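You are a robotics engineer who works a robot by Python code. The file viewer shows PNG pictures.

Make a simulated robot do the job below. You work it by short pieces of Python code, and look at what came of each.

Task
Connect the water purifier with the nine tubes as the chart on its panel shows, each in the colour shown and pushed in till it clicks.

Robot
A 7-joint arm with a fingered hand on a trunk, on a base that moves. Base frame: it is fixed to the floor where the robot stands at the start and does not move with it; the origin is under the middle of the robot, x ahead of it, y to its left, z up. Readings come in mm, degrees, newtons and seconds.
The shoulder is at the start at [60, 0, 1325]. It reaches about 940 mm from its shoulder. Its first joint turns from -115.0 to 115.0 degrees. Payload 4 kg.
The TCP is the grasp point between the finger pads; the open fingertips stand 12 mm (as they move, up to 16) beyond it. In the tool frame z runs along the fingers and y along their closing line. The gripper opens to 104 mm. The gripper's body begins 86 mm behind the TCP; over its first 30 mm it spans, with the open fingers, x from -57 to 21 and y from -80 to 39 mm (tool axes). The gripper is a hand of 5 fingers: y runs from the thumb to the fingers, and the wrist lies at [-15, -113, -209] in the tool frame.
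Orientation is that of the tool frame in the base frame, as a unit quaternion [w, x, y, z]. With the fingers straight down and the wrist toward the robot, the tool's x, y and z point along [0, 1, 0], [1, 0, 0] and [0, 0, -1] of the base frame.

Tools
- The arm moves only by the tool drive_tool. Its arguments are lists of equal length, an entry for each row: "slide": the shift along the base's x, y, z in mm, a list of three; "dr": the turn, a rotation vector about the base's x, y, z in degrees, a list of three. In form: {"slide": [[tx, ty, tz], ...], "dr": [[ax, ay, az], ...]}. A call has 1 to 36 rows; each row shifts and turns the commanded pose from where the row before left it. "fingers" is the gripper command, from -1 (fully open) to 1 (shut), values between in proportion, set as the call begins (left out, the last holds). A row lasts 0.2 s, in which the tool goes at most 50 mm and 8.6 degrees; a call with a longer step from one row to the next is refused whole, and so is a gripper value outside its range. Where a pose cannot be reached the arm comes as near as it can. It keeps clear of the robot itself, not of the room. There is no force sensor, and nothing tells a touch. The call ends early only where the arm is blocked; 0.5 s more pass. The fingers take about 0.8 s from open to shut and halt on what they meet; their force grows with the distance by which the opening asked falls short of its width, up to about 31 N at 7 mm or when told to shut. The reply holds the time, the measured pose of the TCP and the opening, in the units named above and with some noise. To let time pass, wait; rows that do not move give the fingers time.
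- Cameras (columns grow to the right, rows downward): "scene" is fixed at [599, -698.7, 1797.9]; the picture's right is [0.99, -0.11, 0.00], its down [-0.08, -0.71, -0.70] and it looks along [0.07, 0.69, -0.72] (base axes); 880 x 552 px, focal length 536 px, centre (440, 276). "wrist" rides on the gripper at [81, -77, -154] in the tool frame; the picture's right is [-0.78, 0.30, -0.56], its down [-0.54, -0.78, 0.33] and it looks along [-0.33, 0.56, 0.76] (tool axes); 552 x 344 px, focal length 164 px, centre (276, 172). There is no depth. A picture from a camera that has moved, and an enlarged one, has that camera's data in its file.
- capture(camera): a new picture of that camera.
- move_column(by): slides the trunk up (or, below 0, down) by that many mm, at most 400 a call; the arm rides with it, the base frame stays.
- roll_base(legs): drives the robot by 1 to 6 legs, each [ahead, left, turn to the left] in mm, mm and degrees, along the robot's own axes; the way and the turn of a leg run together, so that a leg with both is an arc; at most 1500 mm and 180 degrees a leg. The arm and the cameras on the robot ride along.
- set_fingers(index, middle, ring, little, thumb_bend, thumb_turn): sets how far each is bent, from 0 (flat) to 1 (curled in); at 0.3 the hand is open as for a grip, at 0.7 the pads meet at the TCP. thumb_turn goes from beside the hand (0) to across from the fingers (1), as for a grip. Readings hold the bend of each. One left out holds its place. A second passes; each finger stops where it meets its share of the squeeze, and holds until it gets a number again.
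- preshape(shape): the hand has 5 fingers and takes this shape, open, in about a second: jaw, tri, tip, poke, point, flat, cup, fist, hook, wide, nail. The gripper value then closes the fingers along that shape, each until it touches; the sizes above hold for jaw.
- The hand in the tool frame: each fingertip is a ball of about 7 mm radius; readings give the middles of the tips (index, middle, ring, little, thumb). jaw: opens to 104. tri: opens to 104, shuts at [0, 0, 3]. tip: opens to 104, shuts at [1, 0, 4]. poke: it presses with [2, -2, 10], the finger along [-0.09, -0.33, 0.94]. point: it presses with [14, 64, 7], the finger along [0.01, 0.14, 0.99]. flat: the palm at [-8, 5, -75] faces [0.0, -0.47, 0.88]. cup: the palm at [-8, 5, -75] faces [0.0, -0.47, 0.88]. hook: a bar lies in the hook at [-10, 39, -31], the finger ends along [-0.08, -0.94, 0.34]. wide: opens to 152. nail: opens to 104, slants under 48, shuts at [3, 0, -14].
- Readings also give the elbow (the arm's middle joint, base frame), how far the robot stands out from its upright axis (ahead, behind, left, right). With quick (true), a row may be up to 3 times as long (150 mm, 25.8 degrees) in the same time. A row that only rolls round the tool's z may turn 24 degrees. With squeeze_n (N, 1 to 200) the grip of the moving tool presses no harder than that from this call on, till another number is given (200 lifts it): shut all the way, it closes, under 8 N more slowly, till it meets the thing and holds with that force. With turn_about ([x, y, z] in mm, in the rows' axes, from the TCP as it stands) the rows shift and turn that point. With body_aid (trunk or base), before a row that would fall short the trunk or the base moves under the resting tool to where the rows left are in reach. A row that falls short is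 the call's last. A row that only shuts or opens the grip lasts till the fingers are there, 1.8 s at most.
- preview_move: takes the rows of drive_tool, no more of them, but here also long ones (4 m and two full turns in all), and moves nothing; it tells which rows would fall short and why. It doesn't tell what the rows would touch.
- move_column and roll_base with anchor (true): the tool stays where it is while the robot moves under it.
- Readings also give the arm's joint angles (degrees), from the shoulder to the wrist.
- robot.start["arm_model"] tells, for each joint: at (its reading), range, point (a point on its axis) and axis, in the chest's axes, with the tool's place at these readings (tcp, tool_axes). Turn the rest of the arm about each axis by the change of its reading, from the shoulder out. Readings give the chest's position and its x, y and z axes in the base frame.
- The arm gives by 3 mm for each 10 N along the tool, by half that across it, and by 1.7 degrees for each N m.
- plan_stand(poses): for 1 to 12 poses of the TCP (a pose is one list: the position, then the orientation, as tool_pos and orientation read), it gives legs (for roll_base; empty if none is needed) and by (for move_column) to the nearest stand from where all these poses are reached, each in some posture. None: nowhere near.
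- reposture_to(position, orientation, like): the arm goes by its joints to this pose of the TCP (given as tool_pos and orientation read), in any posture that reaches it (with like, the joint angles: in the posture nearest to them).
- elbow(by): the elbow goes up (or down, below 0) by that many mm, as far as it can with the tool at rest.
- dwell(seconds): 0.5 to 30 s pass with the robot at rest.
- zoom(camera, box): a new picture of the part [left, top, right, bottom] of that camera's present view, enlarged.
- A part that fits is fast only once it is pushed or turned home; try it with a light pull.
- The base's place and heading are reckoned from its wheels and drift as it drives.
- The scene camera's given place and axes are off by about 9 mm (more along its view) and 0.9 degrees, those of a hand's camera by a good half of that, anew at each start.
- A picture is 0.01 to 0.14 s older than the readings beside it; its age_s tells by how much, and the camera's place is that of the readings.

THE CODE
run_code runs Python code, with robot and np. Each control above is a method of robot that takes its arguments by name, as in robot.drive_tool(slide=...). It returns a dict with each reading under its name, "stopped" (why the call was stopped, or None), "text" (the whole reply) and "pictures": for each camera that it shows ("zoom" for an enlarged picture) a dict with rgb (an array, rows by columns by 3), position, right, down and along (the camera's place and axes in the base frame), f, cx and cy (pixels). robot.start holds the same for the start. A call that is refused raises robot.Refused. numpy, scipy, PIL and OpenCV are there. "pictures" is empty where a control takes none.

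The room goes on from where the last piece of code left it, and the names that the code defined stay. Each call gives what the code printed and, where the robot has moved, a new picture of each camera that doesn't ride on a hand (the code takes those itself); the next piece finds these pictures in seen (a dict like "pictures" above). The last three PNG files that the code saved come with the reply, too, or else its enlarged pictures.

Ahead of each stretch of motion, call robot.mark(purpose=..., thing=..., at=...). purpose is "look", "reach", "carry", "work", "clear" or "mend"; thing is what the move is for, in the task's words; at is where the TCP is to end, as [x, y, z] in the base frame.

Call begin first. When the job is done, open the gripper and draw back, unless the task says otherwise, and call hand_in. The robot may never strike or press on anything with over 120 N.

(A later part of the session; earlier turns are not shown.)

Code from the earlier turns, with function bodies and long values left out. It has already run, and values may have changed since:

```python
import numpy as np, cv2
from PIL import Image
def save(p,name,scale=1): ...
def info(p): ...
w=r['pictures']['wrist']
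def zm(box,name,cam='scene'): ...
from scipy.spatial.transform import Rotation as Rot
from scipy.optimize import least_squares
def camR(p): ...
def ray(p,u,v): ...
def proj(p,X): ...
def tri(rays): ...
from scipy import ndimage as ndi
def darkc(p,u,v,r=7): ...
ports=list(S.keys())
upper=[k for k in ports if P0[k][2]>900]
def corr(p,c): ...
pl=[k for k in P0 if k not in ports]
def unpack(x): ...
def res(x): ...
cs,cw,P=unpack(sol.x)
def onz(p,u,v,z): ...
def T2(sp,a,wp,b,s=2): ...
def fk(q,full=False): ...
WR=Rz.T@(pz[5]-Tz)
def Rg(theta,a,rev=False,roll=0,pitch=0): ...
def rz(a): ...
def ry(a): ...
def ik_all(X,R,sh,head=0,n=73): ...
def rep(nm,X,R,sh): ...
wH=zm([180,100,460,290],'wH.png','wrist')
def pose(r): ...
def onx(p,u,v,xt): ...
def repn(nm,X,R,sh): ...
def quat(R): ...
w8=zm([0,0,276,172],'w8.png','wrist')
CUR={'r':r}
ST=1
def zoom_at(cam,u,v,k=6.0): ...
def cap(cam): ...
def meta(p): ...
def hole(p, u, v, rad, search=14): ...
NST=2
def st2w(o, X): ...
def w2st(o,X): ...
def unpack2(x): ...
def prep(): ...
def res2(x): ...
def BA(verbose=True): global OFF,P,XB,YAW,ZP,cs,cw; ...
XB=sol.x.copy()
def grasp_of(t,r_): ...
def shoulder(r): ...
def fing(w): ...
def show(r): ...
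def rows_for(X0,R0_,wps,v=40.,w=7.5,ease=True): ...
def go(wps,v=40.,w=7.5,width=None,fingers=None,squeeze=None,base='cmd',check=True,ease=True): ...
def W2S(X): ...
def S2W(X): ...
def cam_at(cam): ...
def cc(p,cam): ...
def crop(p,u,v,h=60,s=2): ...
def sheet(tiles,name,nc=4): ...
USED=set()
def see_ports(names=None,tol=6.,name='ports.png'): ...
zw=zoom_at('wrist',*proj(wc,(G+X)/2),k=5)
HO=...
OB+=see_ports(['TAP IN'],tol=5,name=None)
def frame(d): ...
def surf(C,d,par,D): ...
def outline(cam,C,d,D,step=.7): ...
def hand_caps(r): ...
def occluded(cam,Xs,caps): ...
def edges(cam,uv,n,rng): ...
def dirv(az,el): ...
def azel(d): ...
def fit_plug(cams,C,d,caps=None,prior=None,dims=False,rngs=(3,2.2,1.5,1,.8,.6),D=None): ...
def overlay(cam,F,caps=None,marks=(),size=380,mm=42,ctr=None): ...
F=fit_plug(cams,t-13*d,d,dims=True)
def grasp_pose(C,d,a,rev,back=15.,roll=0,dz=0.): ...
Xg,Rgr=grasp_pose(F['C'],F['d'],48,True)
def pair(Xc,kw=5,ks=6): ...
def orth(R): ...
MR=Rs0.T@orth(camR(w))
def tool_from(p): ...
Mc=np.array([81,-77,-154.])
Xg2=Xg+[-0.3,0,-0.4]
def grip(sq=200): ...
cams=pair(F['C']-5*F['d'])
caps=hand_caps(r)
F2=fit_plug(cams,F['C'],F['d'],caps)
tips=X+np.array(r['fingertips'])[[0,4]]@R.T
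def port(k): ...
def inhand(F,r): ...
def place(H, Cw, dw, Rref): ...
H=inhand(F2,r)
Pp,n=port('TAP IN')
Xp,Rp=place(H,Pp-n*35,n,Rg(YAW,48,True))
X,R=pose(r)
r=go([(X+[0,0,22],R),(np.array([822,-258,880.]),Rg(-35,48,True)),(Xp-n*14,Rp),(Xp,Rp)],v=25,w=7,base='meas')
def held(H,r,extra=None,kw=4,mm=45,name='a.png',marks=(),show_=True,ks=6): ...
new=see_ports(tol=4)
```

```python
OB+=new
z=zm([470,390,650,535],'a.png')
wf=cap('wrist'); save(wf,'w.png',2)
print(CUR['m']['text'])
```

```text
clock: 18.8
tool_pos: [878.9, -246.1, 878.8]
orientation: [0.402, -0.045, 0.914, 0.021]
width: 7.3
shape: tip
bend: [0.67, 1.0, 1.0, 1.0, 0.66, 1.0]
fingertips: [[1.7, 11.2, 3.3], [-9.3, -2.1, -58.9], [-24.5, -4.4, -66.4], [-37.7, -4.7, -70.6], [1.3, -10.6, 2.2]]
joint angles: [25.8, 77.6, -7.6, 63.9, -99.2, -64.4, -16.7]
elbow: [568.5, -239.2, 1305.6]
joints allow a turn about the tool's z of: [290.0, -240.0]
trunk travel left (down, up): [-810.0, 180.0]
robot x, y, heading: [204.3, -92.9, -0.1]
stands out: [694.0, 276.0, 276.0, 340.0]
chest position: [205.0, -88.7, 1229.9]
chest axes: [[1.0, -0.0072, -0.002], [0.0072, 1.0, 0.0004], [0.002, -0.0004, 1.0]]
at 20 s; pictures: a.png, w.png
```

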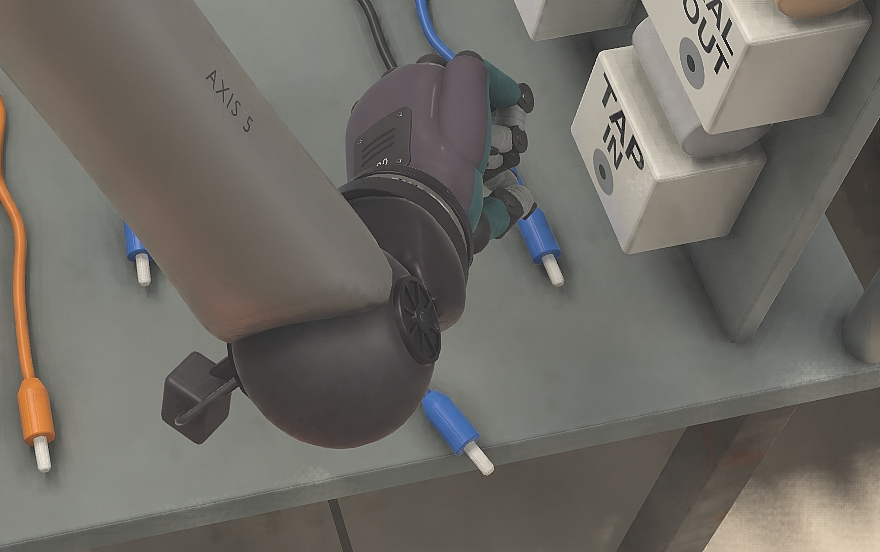

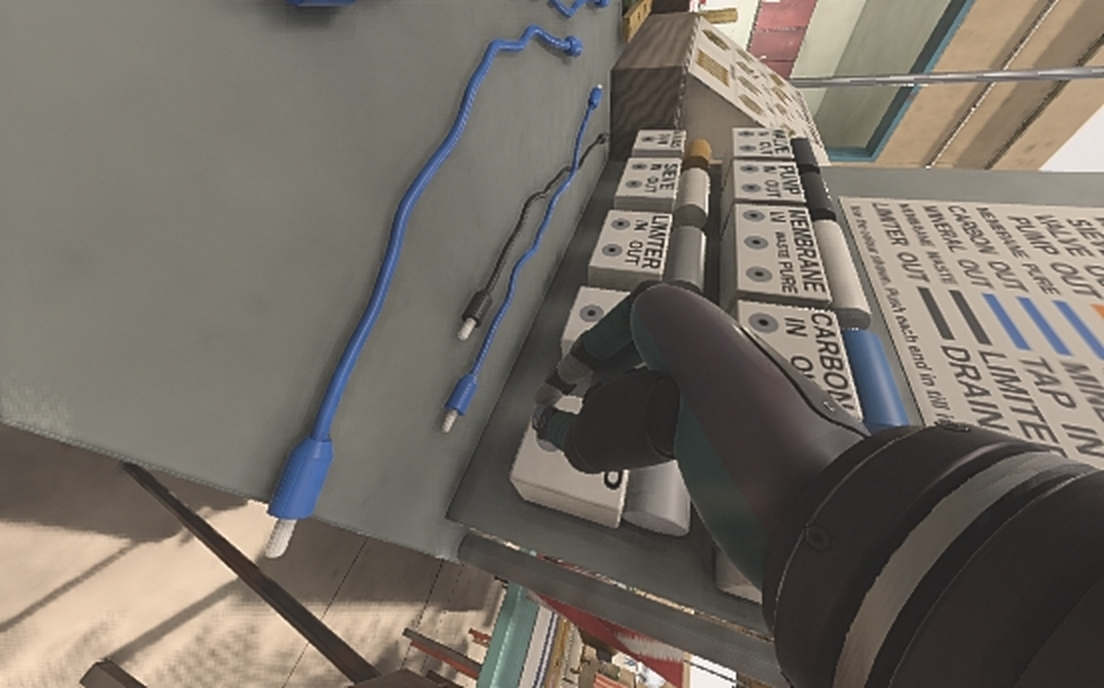

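```python
s=BA()
zc=cc(z,'scene'); t=onz(zc,486,467,ZP); r_=onz(zc,428,394,ZP); d=(t-r_)/np.linalg.norm(t-r_); print(t,r_,azel(d))
C=t-13*d; cams=pair(C-5*d,kw=3); F=fit_plug(cams,C,d,hand_caps(CUR['m'])+[(tool_from(cap('wrist'))[0]+pose(CUR['m'])[1]@WR,)*2+(42,)],rngs=(4,3,2.2,1.5,1,.8,.6)); print(F['C'],azel(F['d']),F['q'],F['sd'])
Image.fromarray(np.hstack([overlay(c,F,size=420,mm=40) for c in cams])).save('a.png')
print('edge',onz(zc,10,545,ZP-7.3),onz(zc,460,457,ZP-7.3),onz(zc,870,373,ZP-7.3))
```

```text
cs [-12.05   3.11   6.74   0.5   -0.35   0.69] cw [-0.24 -3.26 -0.53 -0.52  0.02 -0.05] 
x0,yaw,zu,zl,zplug [ 912.27    4.35 1012.79  872.58  805.9 ] sd [0.25 0.08 0.44 0.44 0.64] 
off [[3.27, -2.37, -0.16], [0.0, 0.0, 0.0]] rms 0.84
[ 852.19596333 -344.96092165  805.90474841] [ 834.21879192 -308.04168068  805.90474841] (np.float64(-64.03705264969241), np.float64(0.0))
[ 848.03488221 -334.12382336  803.22961838] (np.float64(-63.652349851972524), np.float64(0.6640747663382149)) [(79, 128), (128, 172)] [0.14010259 0.08156846 0.16183873 0.45314174 0.58136739]
edge [ 625.43132563 -351.36762549  798.60474841] [ 843.21263629 -336.38636612  798.60474841] [1052.92163824 -320.20273508  798.60474841]
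at 20 s; pictures: a.png
```

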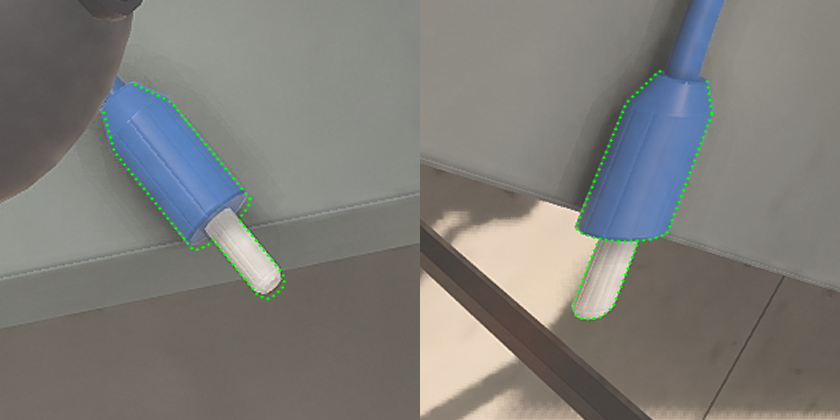

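```python
p=cap('wrist'); X,R=pose(CUR['m']); print('cam-vs-tool now',(np.array(p['position'])-X-tool_from(p)[1]@Mc).round(2))
def vkey(o): return tuple(np.round(o['p']['position'],0))
def BA(verbose=True,sp=1.5,sr=.12):
    global cs,cw,P,OFF,YAW,ZP,XB,NU
    prep(); n=35+2*len(pl)+3*(NST-1); keys=sorted({vkey(o) for o in OB if o['c']=='w'}); ki={k:i for i,k in enumerate(keys)}
    x=np.r_[XB,np.zeros(n-len(XB)),np.zeros(6*len(keys))]; AL=OB+HO
    Rp=np.array([o['R'] for o in AL]); Op=np.array([o['p']['position'] for o in AL],float); K=np.array([[o['p'][k] for k in ('f','cx','cy')] for o in AL]); UV=np.array([o['uv'] for o in AL]); Sg=np.array([o['s'] for o in AL],float)
    isw=np.array([o.get('c','s')=='w' for o in AL]); ish=np.array(['k' not in o for o in AL]); sti=np.array([o['st'] for o in AL]); vi=np.array([ki[vkey(o)] if ('k' in o and o['c']=='w') else -1 for o in AL])
    Sg=np.where(ish&~isw,np.maximum(Sg,1.5*K[:,0]/np.array([np.linalg.norm(o['X']-o['p']['position']) if 'X' in o else 1 for o in AL])),Sg)
    def f(x):
        cs,cw,P,off=unpack2(x[:n]); nu=np.vstack([x[n:].reshape(-1,6),np.zeros(6)])[vi]
        Xw=np.array([P[o['k']] if 'k' in o else o['X'] for o in AL])
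        for j in range(len(off)):
            m=(sti==j)&ish&~isw; Xw[m]=st2w(off[j],Xw[m]); m=(sti==j)&~ish&isw; Xw[m]=w2st(off[j],Xw[m])
        c=np.where(isw[:,None],cw,cs); q=np.einsum('ni,nij->nj',Xw-Op-nu[:,:3],Rp)-c[:,:3]; q=Rot.from_rotvec(np.radians(c[:,3:]+nu[:,3:])).inv().apply(q)
        e=(K[:,1:]+K[:,:1]*q[:,:2]/q[:,2:]-UV)/Sg[:,None]
        return np.r_[e.ravel(),cs[:3]/[6,6,9],cs[3:]/.6,cw[:3]/3.5,cw[3:]/.35,(off/[5,5,.4]).ravel(),(x[n:].reshape(-1,6)/([sp]*3+[sr]*3)).ravel()]
    s=least_squares(f,x,loss='soft_l1',f_scale=2.); XB=s.x[:n]; cs,cw,P,OFF=unpack2(XB); YAW=XB[13]; ZP=XB[16]; NU=dict(zip(keys,s.x[n:].reshape(-1,6)))
    sd=np.sqrt(np.diag(np.linalg.inv(s.jac.T@s.jac)))
    if verbose:
        print('cs',cs.round(2),'cw',cw.round(2),'\nx0,yaw,zu,zl,zplug',XB[12:17].round(2),'sd',sd[12:17].round(2),'\noff',OFF.round(2).tolist(),'rms',np.sqrt(np.mean(s.fun[:2*len(OB)]**2)).round(2))
        for k in keys: print('  ',k,NU[k].round(2))
    return s
s=BA(); print(np.diff(np.sort([XB[17+i] for i,k in enumerate(ports) if k in upper])).round(2)); print(s.fun[2*len(OB):2*len(OB)+2*len(HO)].round(1))
```

```text
cam-vs-tool now [ 1.79  1.76 -0.03]
cs [-9.51  2.43  2.5   0.51 -0.53  0.48] cw [ 2.86 -1.32 -0.87 -0.19 -0.02 -0.16] 
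x0,yaw,zu,zl,zplug [ 911.89    4.63 1015.42  875.3   808.21] sd [1.12 0.16 1.01 1.2  1.34] 
off [[1.38, -2.24, -0.16], [0.0, 0.0, 0.0]] rms 0.5
   (np.float64(271.0), np.float64(-216.0), np.float64(1586.0)) [ 0.71 -0.1  -0.26 -0.04  0.04 -0.03]
   (np.float64(472.0), np.float64(-307.0), np.float64(1491.0)) [-0.61 -0.58  1.11 -0.01 -0.03 -0.04]
   (np.float64(713.0), np.float64(-93.0), np.float64(908.0)) [ 0.13  0.18 -0.72 -0.01 -0.06  0.02]
   (np.float64(721.0), np.float64(-338.0), np.float64(924.0)) [ 0.48 -0.44 -0.04  0.01  0.04  0.03]
[50.37 63.15 50.1  61.99 49.99 50.   61.95 50.14 62.59 50.46]
[ 0.8  0.3 -0.3  1.  -0.1 -1.7 -0.7  0.4 -0.2  0.8  0.5  0.4  0.3 -1.  -0.2 -0.4  0.4  0.3]
at 20 s; pictures: none, as the robot has not moved
```

```python
ZT=ZP-7.27
zc=cc(z,'scene'); t=onz(zc,486,467,ZP); r_=onz(zc,428,394,ZP); d=(t-r_)/np.linalg.norm(t-r_)
C=t-13*d; cams=pair(C-5*d,kw=3); F=fit_plug(cams,C,d,hand_caps(CUR['m'])+[(tool_from(cap('wrist'))[0]+pose(CUR['m'])[1]@WR,)*2+(42,)],rngs=(4,3,2.2,1.5,1,.8,.6)); print(F['C'],azel(F['d']),F['q'])
def grasp_pose(C,d,a,rev,back=13.,roll=0,dz=0.):
    th=azel(d)[0]; R=Rg(th,a,rev,roll); mid=np.array([0.6,0,3.2]); Xg=C-d*back-R@mid
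    low=min((R@[0.3,17,4.6])[2],(R@[0.4,-17,2.1])[2])-7
    Xg[2]=ZT-low+dz; return Xg,R
Xg,Rgr=grasp_pose(F['C'],F['d'],48,True,roll=3); print(Xg)
robot.mark(purpose='mend',thing='blue tube end that slipped',at=Xg.round().tolist())
r=go([(np.array([850,-285,870.]),Rg(-35,48,True)),(Xg+[0,0,28],Rgr),(Xg+[0,0,5],Rgr)],v=30,width=27)
def lookplug(C,d,r,mm=45,name='a.png',prior=None,kw=5,size=420):
    cams=pair(C-5*d,kw=kw); caps=hand_caps(r); F=fit_plug(cams,C,d,caps,prior,rngs=(4,3,2.2,1.5,1,.8,.6)); X,R=pose(r); tips=X+np.array(r['fingertips'])[[0,4]]@R.T
    print('plug',F['C'].round(1),np.round(azel(F['d']),1),F['q'],F['sd'].round(2),'tips',tips.round(1).tolist(),'cam-tool',(tool_from(cap('wrist'))[0]-X).round(1))
    if name: Image.fromarray(np.hstack([overlay(c,F,caps,marks=tips,size=size,mm=mm) for c in cams])).save(name)
    F['cams']=cams; return F
F2=lookplug(F['C'],F['d'],r)
```

```text
[ 848.06332065 -334.16397941  807.48652839] (np.float64(-63.09063060109348), np.float64(0.4373137710615285)) [(88, 130), (125, 172)]
[ 841.16464299 -320.8706225   810.53291914]
t 22.8 pos [ 840.6 -323.3  816.5] w 25.7 q [20.3, 78.4, -0.7, 86.8, -5.4, -45.4, -56.6] chest z 1229.9 stopped None
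   !! ["joints allow a turn about the tool's z of: [240.0, -200.0]"]
   err [-0.6 -2.4  1. ] [-0.02 -0.29 -0.58] 12 rows
plug [ 848.2 -334.8  808.2] [-63.3   0.7] [(83, 152), (50, 96)] [0.1  0.11 0.15 0.34 0.56] tips [[859.8, -317.3, 815.1], [821.9, -335.2, 813.0]] cam-tool [0.5 2.5 0.6]
at 23 s; pictures: scene, a.png
```

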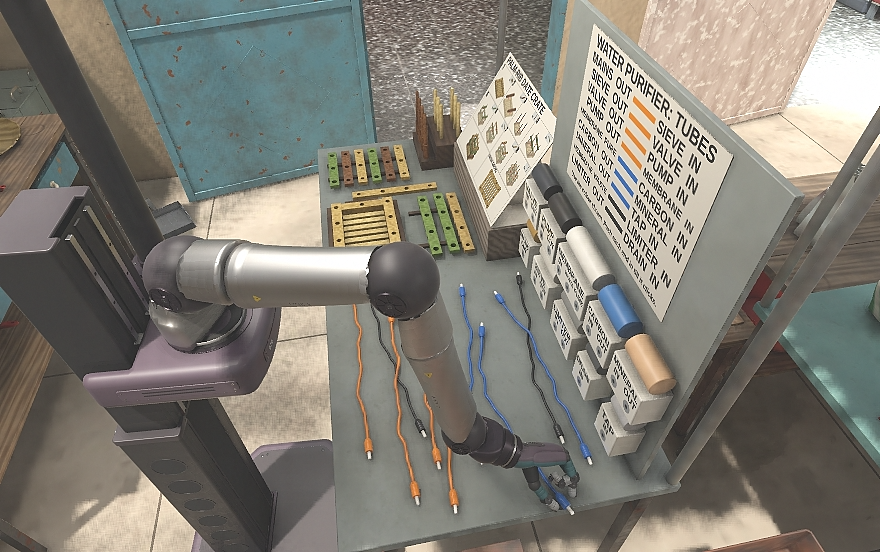

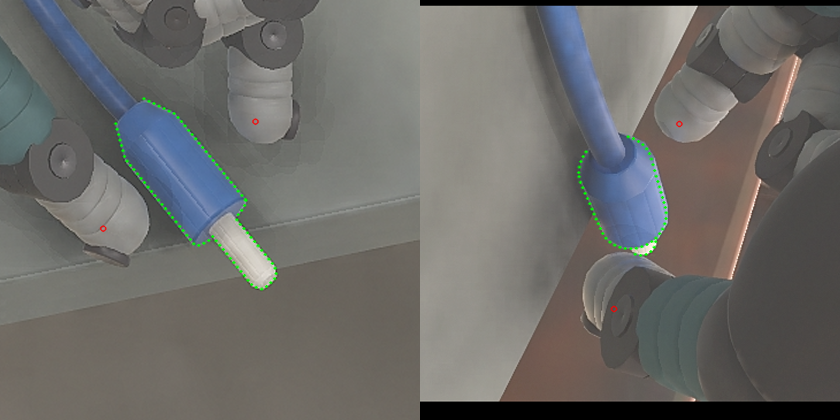

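```python
def now():
    X,R=tool_from(cap('wrist')); r=dict(CUR['m']); r['tool_pos']=X; r['orientation']=quat(R); CUR['n']=r; return r
def adj(Xt,Rt,**kw):
    CUR['cmd']=pose(now()); return go([(Xt,Rt)],**kw)
Xg,Rgr=grasp_pose(F2['C'],F2['d'],48,True,roll=3,dz=-1.0); print(Xg)
r=adj(Xg,Rgr); print('settled',pose(now())[0].round(1))
r=grip(8); r=now(); print('settled',pose(r)[0].round(1))
F3=lookplug(F2['C'],F2['d'],r,mm=32,size=480)
```

```text
[ 841.32996021 -321.52233292  809.53291914]
t 23.5 pos [ 841.1 -324.   810.1] w 25.8 q [21.0, 79.6, -0.1, 85.6, -6.2, -45.4, -57.1] chest z 1230.3 stopped None
   !! ["joints allow a turn about the tool's z of: [240.0, -200.0]"]
   err [-0.2 -2.5  0.6] [ 0.13 -0.06  0.3 ] 1 rows
settled [ 842.6 -321.2  810.5]
t 24.6 pos [ 842.4 -323.9  809.9] w 9.3 q [21.2, 79.7, -0.1, 85.5, -6.4, -45.4, -57.1] chest z 1230.3 stopped None
   !! ["joints allow a turn about the tool's z of: [240.0, -200.0]"]
   tips [0.7, 13.0, 4.3] [-1.1, -12.2, 2.7]
settled [ 842.4 -322.7  809.6]
plug [ 850.4 -334.2  808. ] [-62.2   1.5] [(59, 116), (27, 51)] [0.16 0.15 0.32 0.61 1.09] tips [[855.4, -319.1, 806.9], [832.8, -330.6, 807.9]] cam-tool [0. 0. 0.]
at 25 s; pictures: scene, a.png
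```

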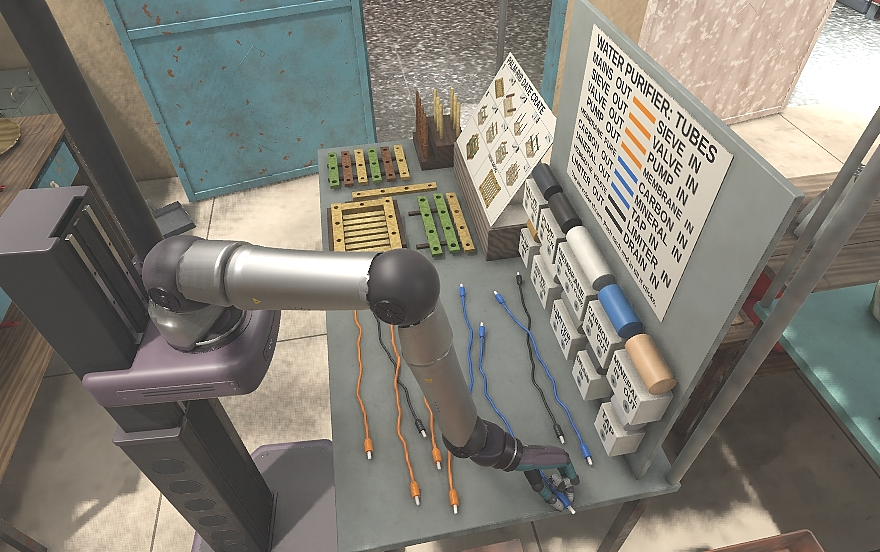

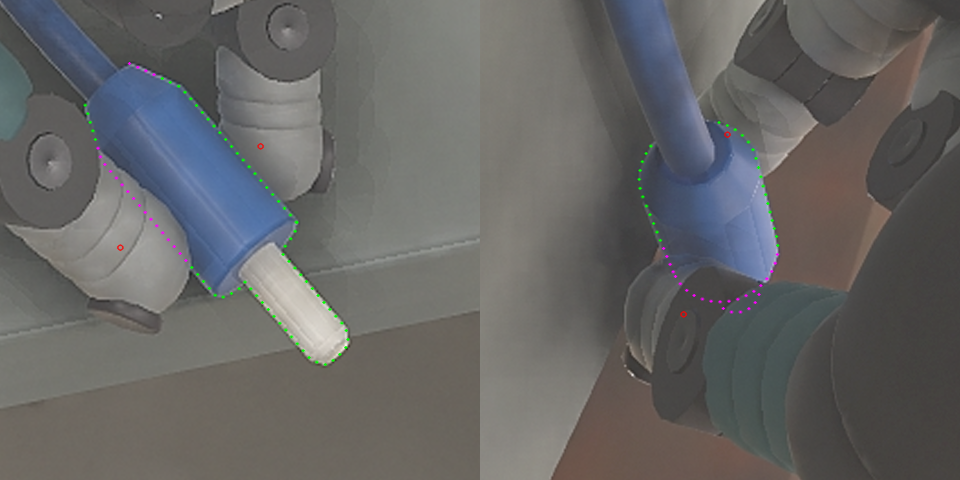

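```python
H=inhand(F3,r); print(H)
X,R=CUR['cmd']; r=go([(X+[0,8,32],R)],v=8); print(r['fingertips'][0],r['fingertips'][4]); r=now()
F4,H4=held(H,r,kw=5,mm=32)
```

```text
(array([-8.02392766,  1.81982035, 11.39788004]), array([-0.68660707,  0.01610566,  0.72685029]))
t 26.2 pos [ 842.3 -315.3  840.3] w 10.2 q [20.0, 74.6, -0.1, 90.0, -5.2, -44.7, -57.3] chest z 1230.3 stopped None
   !! ["joints allow a turn about the tool's z of: [250.0, -210.0]"]
   err [ 1.  -1.8 -1.2] [ 0.01 -0.16  0.13] 6 rows
[0.7, 13.0, 4.3] [-0.6, -12.5, 2.2]
plug C [ 849.3 -324.7  839. ] azel [-63.9   4.2] q [(89, 122), (13, 47)] sd [0.15 0.22 0.42 0.69 1.34] | in hand [-9.   0.4 11.1] [-0.722 -0.01   0.691]
at 26 s; pictures: scene, a.png
```

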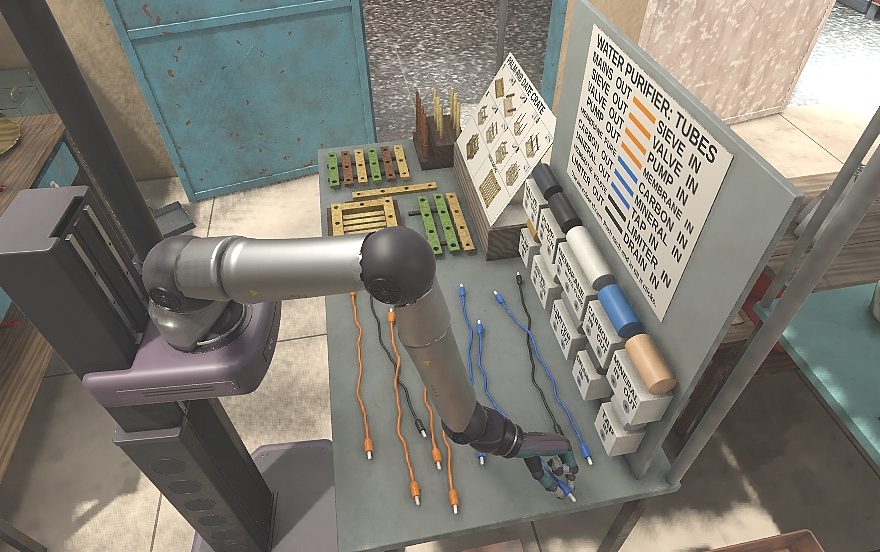

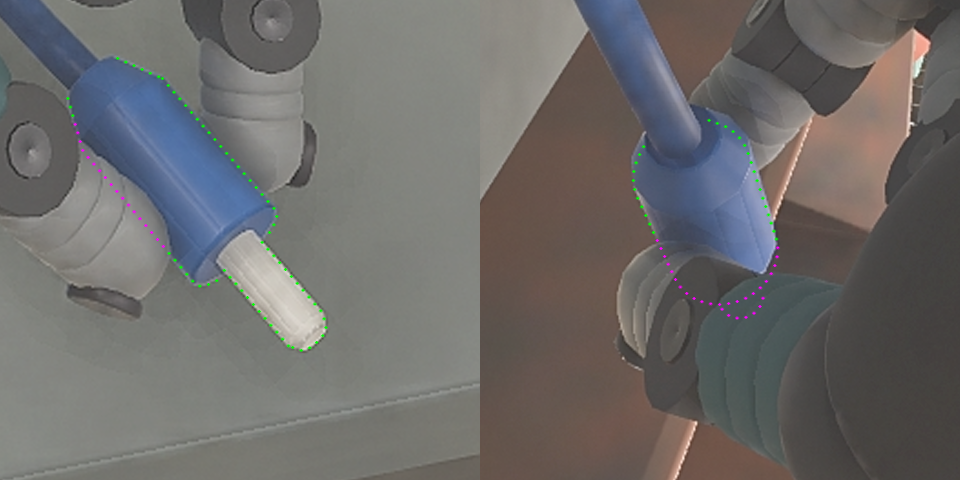

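```python
def hz(k=4.5):
    return zoom_at('wrist',262,205,k=k)
a=hz(); r=robot.dwell(seconds=2); CUR['m']=r; show(r); print(r['fingertips'][0],r['fingertips'][4]); b=hz()
A_,B_=np.asarray(a['rgb']),np.asarray(b['rgb']); mix=np.dstack([A_.mean(2),B_.mean(2),B_.mean(2)]).astype(np.uint8)
Image.fromarray(np.hstack([B_,mix])).save('a.png'); print(a['position'],b['position'],r['tool_pos'])
z=zm([440,290,640,530],'b.png')
```

```text
t 28.4 pos [ 842.3 -315.2  840.5] w 10.2 q [20.0, 74.6, -0.1, 90.0, -5.1, -44.7, -57.3] chest z 1230.3 stopped None
[0.7, 13.0, 4.3] [-0.6, -12.5, 2.2]
[ 695.6 -197.5  878.4] [ 695.5 -197.5  878.5] [842.3, -315.2, 840.5]
at 28 s; pictures: scene, a.png, b.png
```

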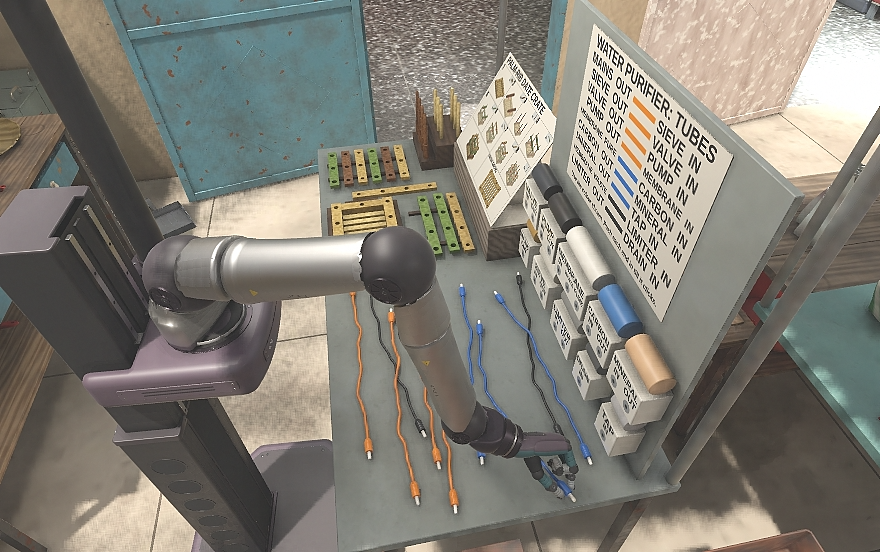

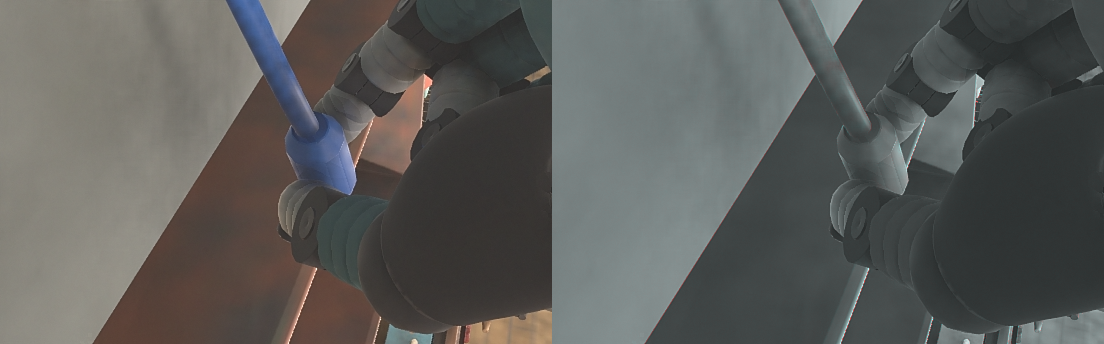

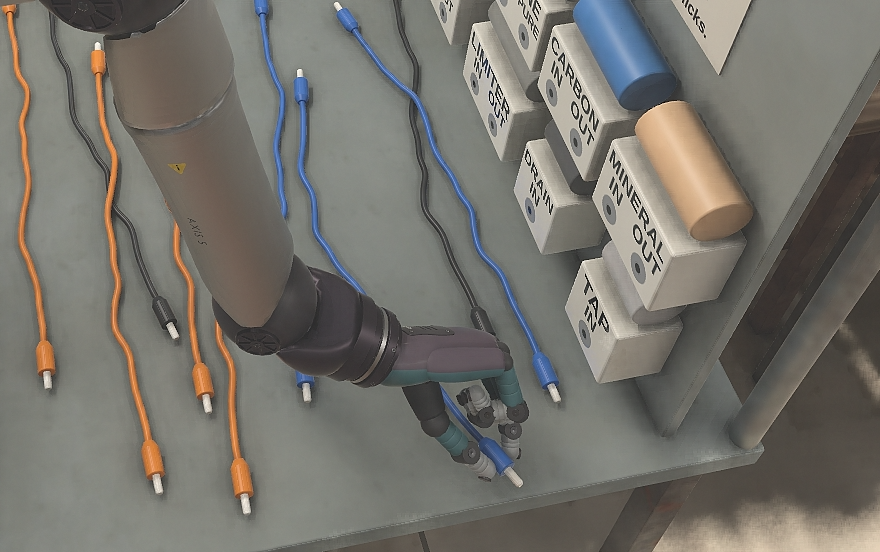

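```python
import io,contextlib
def port_obs(tol=4.,maxn=7,near=None):
    wc=cam_at('wrist'); caps=hand_caps(now()); cand=[]
    for k in ports:
        if k in USED: continue
        Xs=W2S(P[k]); d=Xs-wc['position']; q=d@camR(wc)
        if q[2]<20: continue
        u,v=proj(wc,Xs)
        if 8<u<544 and 8<v<336 and d[0]/np.linalg.norm(d)>.12 and not occluded(wc,Xs[None],[(a,b,rr+1) for a,b,rr in caps])[0]: cand.append((np.linalg.norm(Xs-(wc['position'] if near is None else near)),k))
    out=[]
    for _,k in sorted(cand)[:maxn]:
        Xs=W2S(P[k]); d=Xs-wc['position']; q=d@camR(wc); u,v=proj(wc,Xs); z=zoom_at('wrist',u,v); zc=cc(z,'wrist')
        n=port(k)[1]; a,b=frame(n); ph=np.linspace(0,2*np.pi,48,endpoint=False); circ=np.cos(ph)[:,None]*a+np.sin(ph)[:,None]*b
        g=ndi.gaussian_filter(np.asarray(z['rgb']).astype(float).mean(2),1); sc_=z['f']/q[2]
        rr=[proj(zc,Xs+r_*circ) for r_ in (1.,2.6,5.5,9.,12.5)]; sh_=np.arange(-tol*sc_*1.3,tol*sc_*1.3+1,1.5); su,sv=np.meshgrid(sh_,sh_)
        val=[ndi.map_coordinates(g,[r_[:,1][None]+sv.ravel()[:,None]-.5,r_[:,0][None]+su.ravel()[:,None]-.5],order=1,mode='nearest') for r_ in rr]
        sc=-(val[0].mean(1)+val[1].mean(1))*.75+val[2].mean(1)+.5*np.median(val[4],1)-val[2].std(1)-val[3].std(1)*.5; i=sc.argmax(); s0=np.array([su.ravel()[i],sv.ravel()[i]])
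        e=rr[3]; c0=proj(zc,Xs); good=0
        uv=proj(zc,Xs+RING*circ); tg=np.roll(uv,-1,0)-np.roll(uv,1,0); nn=np.c_[tg[:,1],-tg[:,0]]; nn/=np.linalg.norm(nn,axis=1)[:,None]; nn*=np.sign(((uv-c0)*nn).sum(1))[:,None]
        for rg in (4,3,2.5):
            off,w_=edges(zc,uv+s0,nn,rg)
            for it in range(4):
                A=np.c_[nn,np.ones(len(nn))]; ww=w_ if it==0 else w_/(1+((off-A@sol_)/.6)**2); sol_=np.linalg.solve((A*ww[:,None]).T@A+np.diag([1e-3,1e-3,3.]),(A*ww[:,None]).T@off)
            s0=s0+sol_[:2]; good=((abs(off-A@sol_)<.9)&(w_>.2)).mean()
        if good>.6 and val[2][i].mean()-val[0][i].mean()>12: out.append(dict(k=k,c='w',p=meta(z),uv=tuple(c0+s0),st=ST,s=0.8,good=good,dr=sol_[2]/sc_))
    return out
RING=10.5
def nudge(p,nu):
    q=dict(p); R=camR(p)@Rot.from_rotvec(np.radians(nu[3:])).as_matrix(); q['position']=np.array(p['position'])+nu[:3]; q['right'],q['down'],q['along']=R.T; return q
def pnp(ob):
    if not ob: return np.zeros(6)
    cs_=[cc(o['p'],'wrist') for o in ob]
    f=lambda nu:np.r_[np.ravel([(proj(nudge(c,nu),W2S(P[o['k']]))-o['uv'])/.8 for c,o in zip(cs_,ob)]),nu[:3]/1.5,nu[3:]/.08]
    s=least_squares(f,np.zeros(6),loss='soft_l1',f_scale=2); print('pnp',len(ob),s.x.round(2),'res px',np.abs(s.fun[:-6]*.8).max().round(1)); return s.x
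robot.mark(purpose='carry',thing='blue tube end to TAP IN',at=[913,-241,878])
Xm=np.array([835,-268,872.]); r=go([(Xm,Rg(-28,48,True,roll=2))],v=20,w=5); print(r['fingertips'][0],r['fingertips'][4])
c=hz(); C_=np.asarray(c['rgb']); Image.fromarray(np.hstack([C_,np.dstack([B_.mean(2),C_.mean(2),C_.mean(2)]).astype(np.uint8)])).save('a.png')
ob=port_obs(); print([(o['k'],round(o['good'],2),round(o['dr'],2)) for o in ob]); nu=pnp(ob)
z=zm([440,290,640,530],'b.png')
```

```text
t 30.9 pos [ 835.7 -269.5  871.4] w 12.0 q [30.1, 70.3, 1.4, 90.5, -60.1, -46.9, -41.2] chest z 1231.3 stopped None
   !! ["joints allow a turn about the tool's z of: [150.0, -200.0]"]
   err [ 0.7 -1.5 -0.6] [0.23 0.01 0.33] 9 rows
[0.7, 13.0, 4.3] [-0.9, -12.9, 2.9]
[]
at 32 s; pictures: scene, a.png, b.png
```

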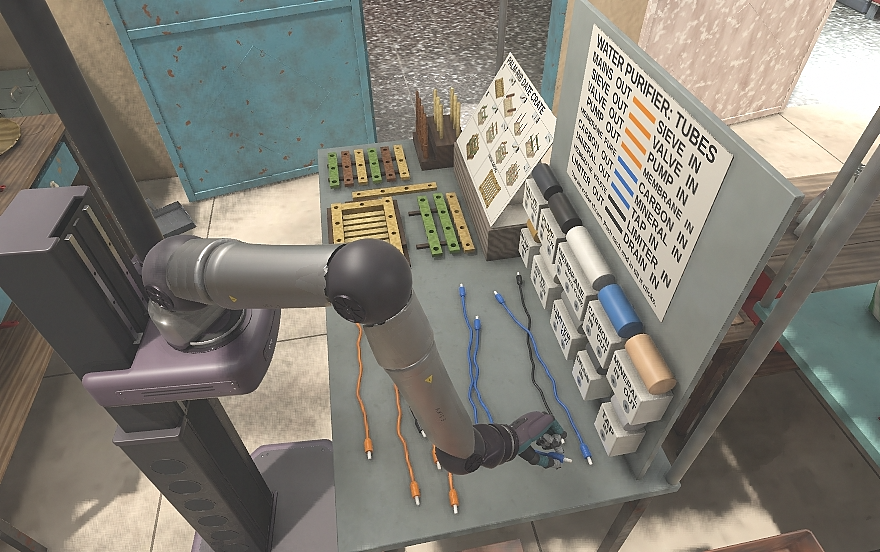

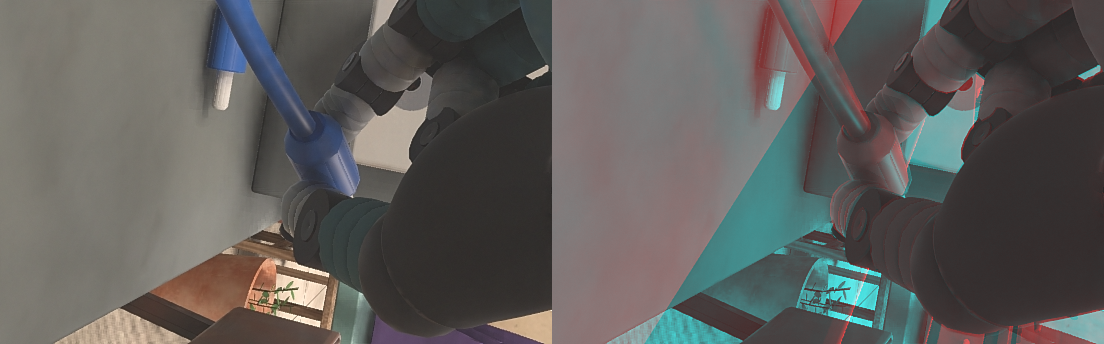

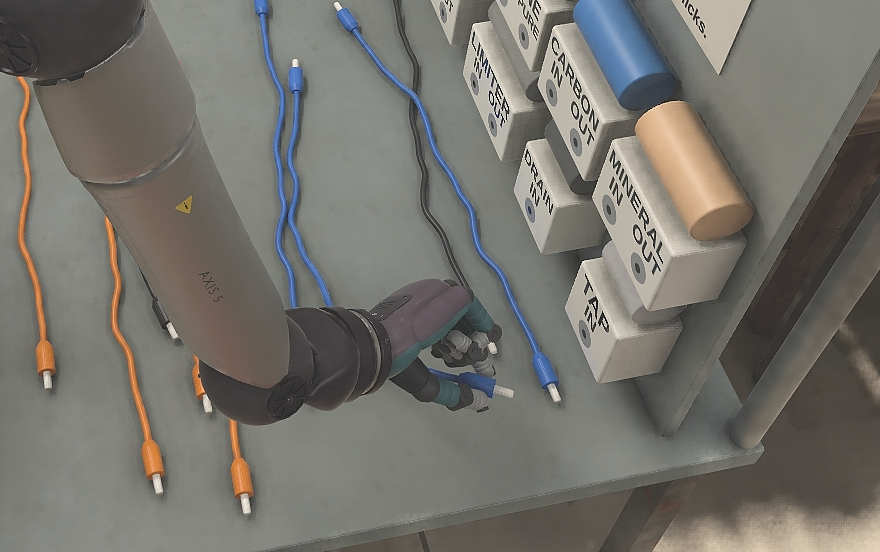

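```python
wc=cam_at('wrist'); Xs=P['DRAIN IN']; z=zoom_at('wrist',*proj(wc,Xs)); zc=cc(z,'wrist'); u,v=proj(zc,Xs); q=(Xs-zc['position'])@camR(zc)
h=hole(z,u,v,3.7*z['f']/q[2],search=20); print(u,v,h,q)
n=port('DRAIN IN')[1]; a,b=frame(n); ph=np.linspace(0,2*np.pi,48,endpoint=False); circ=np.cos(ph)[:,None]*a+np.sin(ph)[:,None]*b
g=np.asarray(z['rgb']).astype(float).mean(2)
for r_ in np.arange(2.5,13,.5):
    uv=proj(zc,Xs+r_*circ)+np.array(h[:2])-[u,v]; print(r_,round(ndi.map_coordinates(g,[uv[:,1]-.5,uv[:,0]-.5],order=1).mean()),end=' | ')
```

```text
275.8617503624686 171.92374948237438 (np.float64(279.447863216724), np.float64(163.5603685453176), np.float64(486.87758724008523), np.float64(67.12822420435376)) [ 46.31395242 -94.13772114 288.733793  ]
2.5 48 | 3.0 48 | 3.5 50 | 4.0 128 | 4.5 111 | 5.0 116 | 5.5 116 | 6.0 116 | 6.5 116 | 7.0 116 | 7.5 116 | 8.0 116 | 8.5 117 | 9.0 116 | 9.5 116 | 10.0 116 | 10.5 115 | 11.0 132 | 11.5 162 | 12.0 167 | 12.5 166 |
at 32 s; pictures: 166_zoom.png
```

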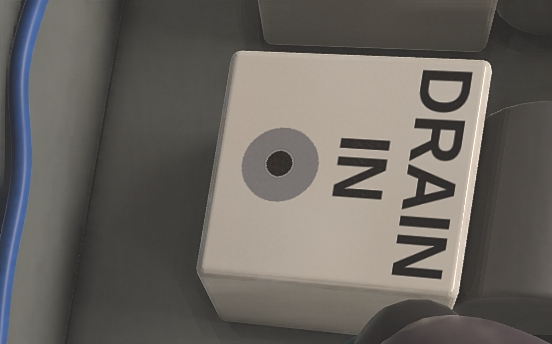

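```python
RING=11.
def ring_fit(zc,Xs,n,tol=4.,dbg=False):
    q=(Xs-zc['position'])@camR(zc); a,b=frame(n); ph=np.linspace(0,2*np.pi,48,endpoint=False); circ=np.cos(ph)[:,None]*a+np.sin(ph)[:,None]*b
    g=ndi.gaussian_filter(np.asarray(zc['rgb']).astype(float).mean(2),1); sc_=zc['f']/q[2]; c0=proj(zc,Xs)
    rr=[proj(zc,Xs+r_*circ) for r_ in (1.,2.7,5.5,9.5,12.5)]; sh_=np.arange(-tol*sc_*1.3,tol*sc_*1.3+1,1.); su,sv=[a_.ravel() for a_ in np.meshgrid(sh_,sh_)]
    val=[ndi.map_coordinates(g,[r_[:,1][None]+sv[:,None]-.5,r_[:,0][None]+su[:,None]-.5],order=1,mode='nearest') for r_ in rr]
    sc=-(val[0].mean(1)+val[1].mean(1))*.5+.5*val[2].mean(1)+.5*val[4].mean(1)-.5*val[2].std(1)-.5*val[3].std(1); i=sc.argmax(); s0=np.array([su[i],sv[i]])
    uv=[];nn=[]
    for R_ in (RING,3.7):
        u_=proj(zc,Xs+R_*circ); tg=np.roll(u_,-1,0)-np.roll(u_,1,0); n_=np.c_[tg[:,1],-tg[:,0]]; n_/=np.linalg.norm(n_,axis=1)[:,None]; uv.append(u_[::1 if R_>5 else 2]); nn.append(n_[::1 if R_>5 else 2])
    uv,nn=np.vstack(uv),np.vstack(nn)
    for rg in (4,3,2.5):
        off,w_=edges(zc,uv+s0,nn,rg); ww=w_
        for it in range(5):
            so=np.linalg.solve((nn*ww[:,None]).T@nn+1e-2*np.eye(2),(nn*ww[:,None]).T@off); ww=w_/(1+((off-nn@so)/.7)**2)
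        s0=s0+so; good=((abs(off-nn@so)<max(1.,.25*sc_))&(w_>.2)).mean()
    if dbg: print(s0.round(1),round(good,2),round(val[2][i].mean()-val[0][i].mean()))
    return c0+s0,good,val[2][i].mean()-val[0][i].mean()
def port_obs(tol=4.,maxn=7,near=None,dbg=False):
    wc=cam_at('wrist'); caps=hand_caps(now()); cand=[]; out=[]
    for k in ports:
        if k in USED: continue
        Xs=W2S(P[k]); d=Xs-wc['position']; q=d@camR(wc)
        if q[2]<20: continue
        u,v=proj(wc,Xs)
        if 8<u<544 and 8<v<336 and d[0]/np.linalg.norm(d)>.12 and not occluded(wc,Xs[None],caps)[0]: cand.append((np.linalg.norm(Xs-(wc['position'] if near is None else near)),k))
    for _,k in sorted(cand)[:maxn]:
        Xs,n=port(k); z=zoom_at('wrist',*proj(wc,Xs))
        if dbg: print(k,end=' ')
        uv,good,con=ring_fit(cc(z,'wrist'),Xs,n,tol,dbg)
        if good>.55 and con>12: out.append(dict(k=k,c='w',p=meta(z),uv=tuple(uv),st=ST,s=0.8))
    return out
ob=port_obs(dbg=True); nu=pnp(ob); OB+=ob; s=BA()
Image.new('RGB',(8,8)).save('a.png')
```

```text
DRAIN IN [ 3.8 -7.8] 0.67 69
CARBON OUT [ 6.2 -8.1] 0.58 74
CARBON IN [ 6.2 -8.9] 0.58 68
LIMITER OUT [ 4.3 -8.8] 0.72 72
MEMBRANE PURE [ 6.5 -9.1] 0.57 79
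LIMITER IN [ 4.4 -9. ] 0.82 67
MEMBRANE WASTE [  6.6 -10.2] 0.61 75
pnp 7 [ 0.85 -1.87 -0.79 -0.03 -0.02 -0.02] res px 0.3
cs [-9.39  2.44  2.71  0.52 -0.55  0.46] cw [ 2.81 -1.1  -0.72 -0.17 -0.02 -0.18] 
x0,yaw,zu,zl,zplug [ 911.64    4.66 1015.47  875.39  808.32] sd [1.04 0.15 0.92 1.06 1.21] 
off [[1.37, -2.3, -0.16], [0.0, 0.0, 0.0]] rms 0.49
   (np.float64(271.0), np.float64(-216.0), np.float64(1586.0)) [ 0.69 -0.05 -0.2  -0.04  0.03 -0.03]
   (np.float64(472.0), np.float64(-307.0), np.float64(1491.0)) [-0.58 -0.48  1.2  -0.   -0.03 -0.04]
   (np.float64(650.0), np.float64(-258.0), np.float64(912.0)) [ 0.55 -1.47 -0.56 -0.03 -0.02 -0.01]
   (np.float64(713.0), np.float64(-93.0), np.float64(908.0)) [ 0.06  0.56 -0.56  0.   -0.05  0.02]
   (np.float64(721.0), np.float64(-338.0), np.float64(924.0)) [ 0.22 -0.15  0.1   0.03  0.06  0.04]
at 32 s; pictures: a.png
```

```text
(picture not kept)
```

```python
def true_now(near=None,add=False):
    ob=port_obs(near=near); nu=pnp(ob); p=cap('wrist'); X,R=tool_from(nudge(p,nu)); r=dict(CUR['m']); r['tool_pos']=X; r['orientation']=quat(R)
    if add and len(ob)>=3: OB.extend(ob)
    CUR['t']=r; CUR['nu']=nu; return r,nu
def held(H,k=None,kw=4.5,mm=36,name='a.png',size=440,loose=1.):
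    Pp,n=port(k) if k else (None,None)
    r,nu=true_now(near=Pp); X,R=pose(r); C,d=X+R@H[0],R@H[1]; t=np.array(r['fingertips']); mid=X+R@((t[0]+t[4])/2); yv=R[:,1]
    ctr=C-3*d if k is None or np.linalg.norm(Pp-C)>45 else (C-10*d+Pp)/2
    cams=pair(ctr,kw=kw); cams[1]=nudge(cams[1],nu); caps=hand_caps(r)
    def prior(C_,d_):
        e=C_+((mid-C_)@d_)*d_-mid; return np.r_[e/2.5,(d_@yv)/.06,(C_-C)/(4*loose),(d_-d)/(.15*loose)]
    F=fit_plug(cams,C,d,caps,prior,rngs=(4,3,2.2,1.5,1,.8,.6)); F['cams']=cams; F['caps']=caps; Hn=inhand(F,r)
    print('plug C',F['C'].round(1),'azel',np.round(azel(F['d']),1),'q',F['q'],'sd',F['sd'].round(2),'| in hand',Hn[0].round(1),Hn[1].round(3))
    if k:
        l=np.cross([0,0,1.],n); B=np.array([n,l,[0,0,1.]]); print('  rel. to port (in, left, up): tip',(B@(F['C']+15*F['d']-Pp)).round(2),'shoulder',(B@(F['C']-Pp)).round(2))
    if name: Image.fromarray(np.hstack([overlay(c,F,caps,marks=[Pp] if k else [],size=size,mm=mm,ctr=ctr) for c in cams])).save(name)
    return F,Hn
def to_cmd(Xt,Rt):  # a true pose -> the commanded pose that gives it
    X,R=pose(CUR['t']); Xc,Rc=CUR['cmd']; return Xc+(Xt-X),Rt@R.T@Rc
F5,H5=held(H4,name='b.png')
Pp,n=port('TAP IN'); Xp,Rp=place(H5,Pp-n*27,n,Rg(YAW,48,True)); Xc,Rc=to_cmd(Xp,Rp); print(Xp,Rp@[0,0,1])
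r=go([(Xc-n*16,Rc),(Xc,Rc)],v=18,w=5); print(r['fingertips'][0],r['fingertips'][4])
F6,H6=held(H5,'TAP IN')
```

```text
pnp 7 [ 0.56 -1.49 -0.6  -0.03 -0.02 -0.01] res px 0.2
plug C [ 847.8 -273.6  870.9] azel [-27.6   7.1] q [(67, 109), (21, 51)] sd [0.23 0.2  0.38 0.81 1.28] | in hand [-8.6  0.5  9.1] [-0.758  0.006  0.652]
[ 891.78723078 -241.66952431  876.66244605] [ 0.65041379  0.04872832 -0.75801547]
t 34.6 pos [ 889.9 -243.3  878.3] w 12.1 q [23.3, 78.1, -9.0, 59.7, -103.6, -63.0, -5.0] chest z 1231.3 stopped None
   !! ["joints allow a turn about the tool's z of: [330.0, -230.0]"]
   err [-0.4 -1.9  0.2] [0.08 0.24 0.43] 9 rows
[1.2, 12.0, 4.3] [-0.5, -11.0, 2.7]
pnp 7 [-0.55 -0.54  0.17  0.02 -0.    0.  ] res px 0.3
plug C [ 903.5 -239.4  876.8] azel [ 4.  13.5] q [(33, 79), (24, 57)] sd [0.47 0.66 1.24 1.43 3.29] | in hand [-8.8  0.   8.9] [-0.889 -0.007  0.459]
  rel. to port (in, left, up): tip [-13.02   0.64   4.89] shoulder [-27.6    0.82   1.39]
at 44 s; pictures: scene, b.png, a.png
```

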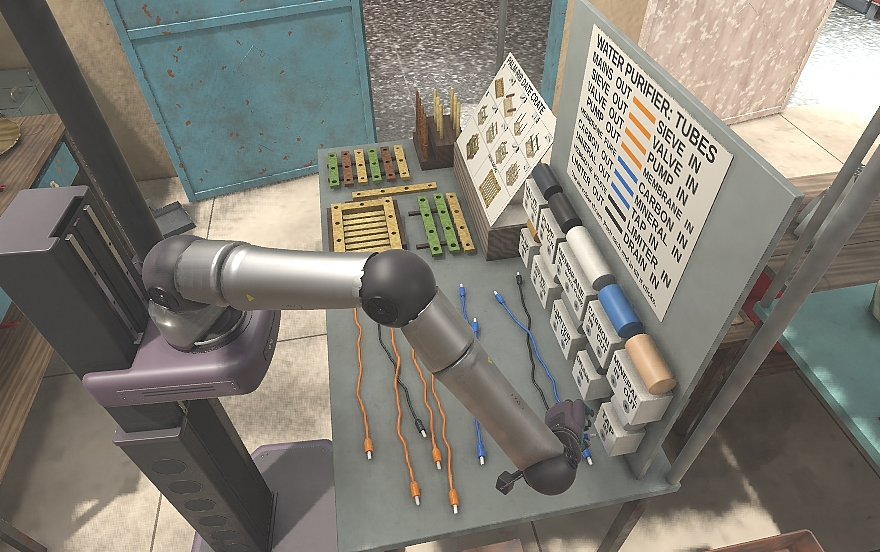

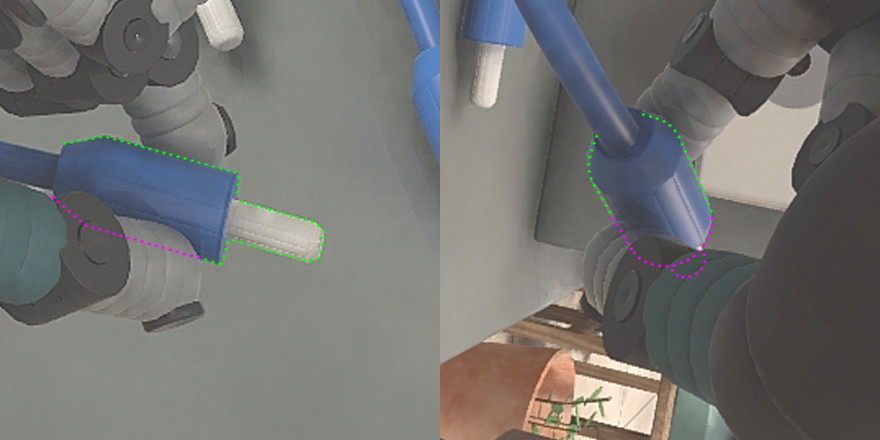

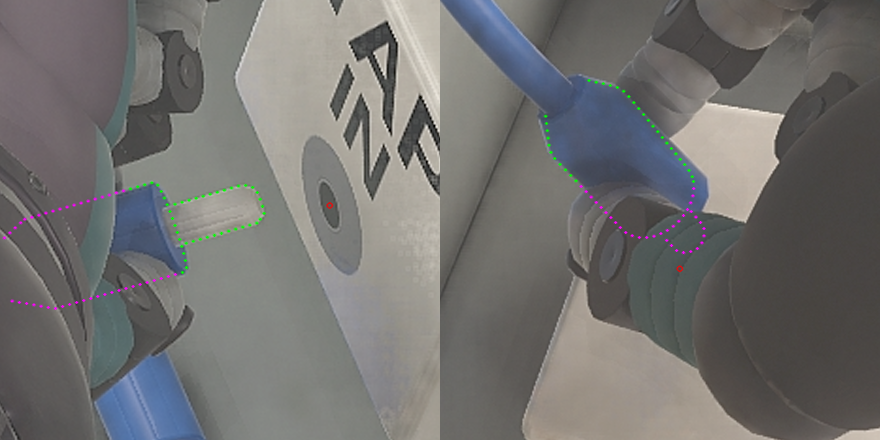

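```python
F7,H7=held(H6,'TAP IN',loose=2.,size=520,mm=32)
wf=cap('wrist'); save(wf,'w.png',2)
```

```text
pnp 7 [-0.55 -0.51  0.15  0.02 -0.    0.  ] res px 0.3
plug C [ 902.9 -239.8  880.9] azel [-0.8 27.9] q [(46, 71), (46, 60)] sd [0.3  0.34 0.56 1.15 1.83] | in hand [-11.   -0.3   5.3] [-0.972 -0.08   0.22 ]
  rel. to port (in, left, up): tip [-14.98  -0.76  12.56] shoulder [-28.18   0.51   5.55]
at 50 s; pictures: a.png, w.png
```

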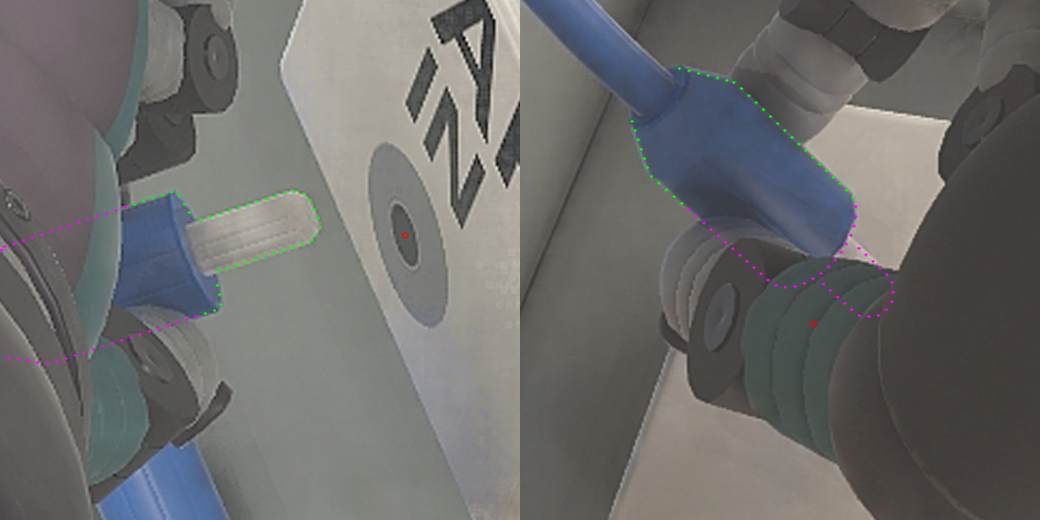

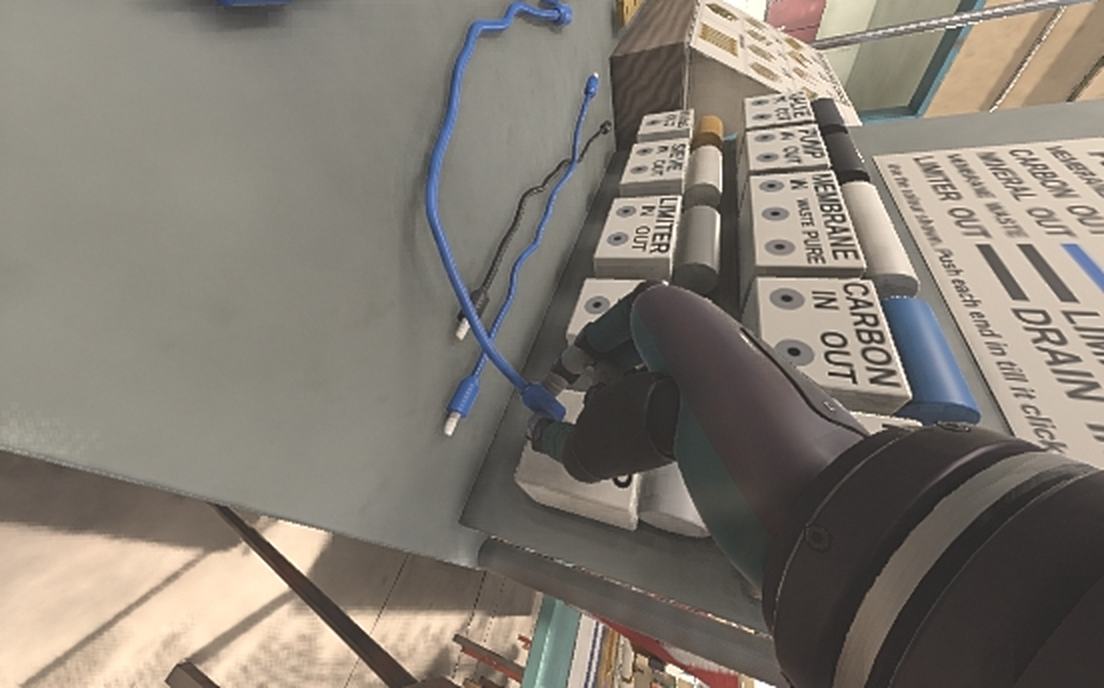

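```python
a=hz(); r=grip(16); b=hz(); print(r['bend'])
F8,H8=held(H7,'TAP IN',loose=2.,size=520,mm=32); c=hz()
A_,B_,C_=[np.asarray(p['rgb']) for p in (a,b,c)]
Image.fromarray(np.hstack([np.dstack([A_.mean(2),B_.mean(2),B_.mean(2)]),np.dstack([B_.mean(2),C_.mean(2),C_.mean(2)])]).astype(np.uint8)).save('b.png')
```

```text
t 50.7 pos [ 889.9 -243.4  878.1] w 7.7 q [23.3, 78.1, -9.0, 59.7, -103.6, -63.0, -5.0] chest z 1231.3 stopped None
   !! ["joints allow a turn about the tool's z of: [330.0, -230.0]"]
   tips [1.2, 12.0, 4.3] [-0.8, -12.7, 3.0]
[0.65, 1.0, 1.0, 1.0, 0.67, 1.0]
pnp 7 [-0.58 -0.59  0.18  0.01 -0.01  0.01] res px 0.3
plug C [ 903.3 -239.7  881. ] azel [ 2.7 30.3] q [(49, 73), (51, 59)] sd [0.34 0.39 0.66 1.16 2.03] | in hand [-11.3  -0.3   5.6] [-0.983 -0.025  0.182]
  rel. to port (in, left, up): tip [-14.86   0.09  13.16] shoulder [-27.81   0.53   5.6 ]
at 53 s; pictures: scene, a.png, b.png
```

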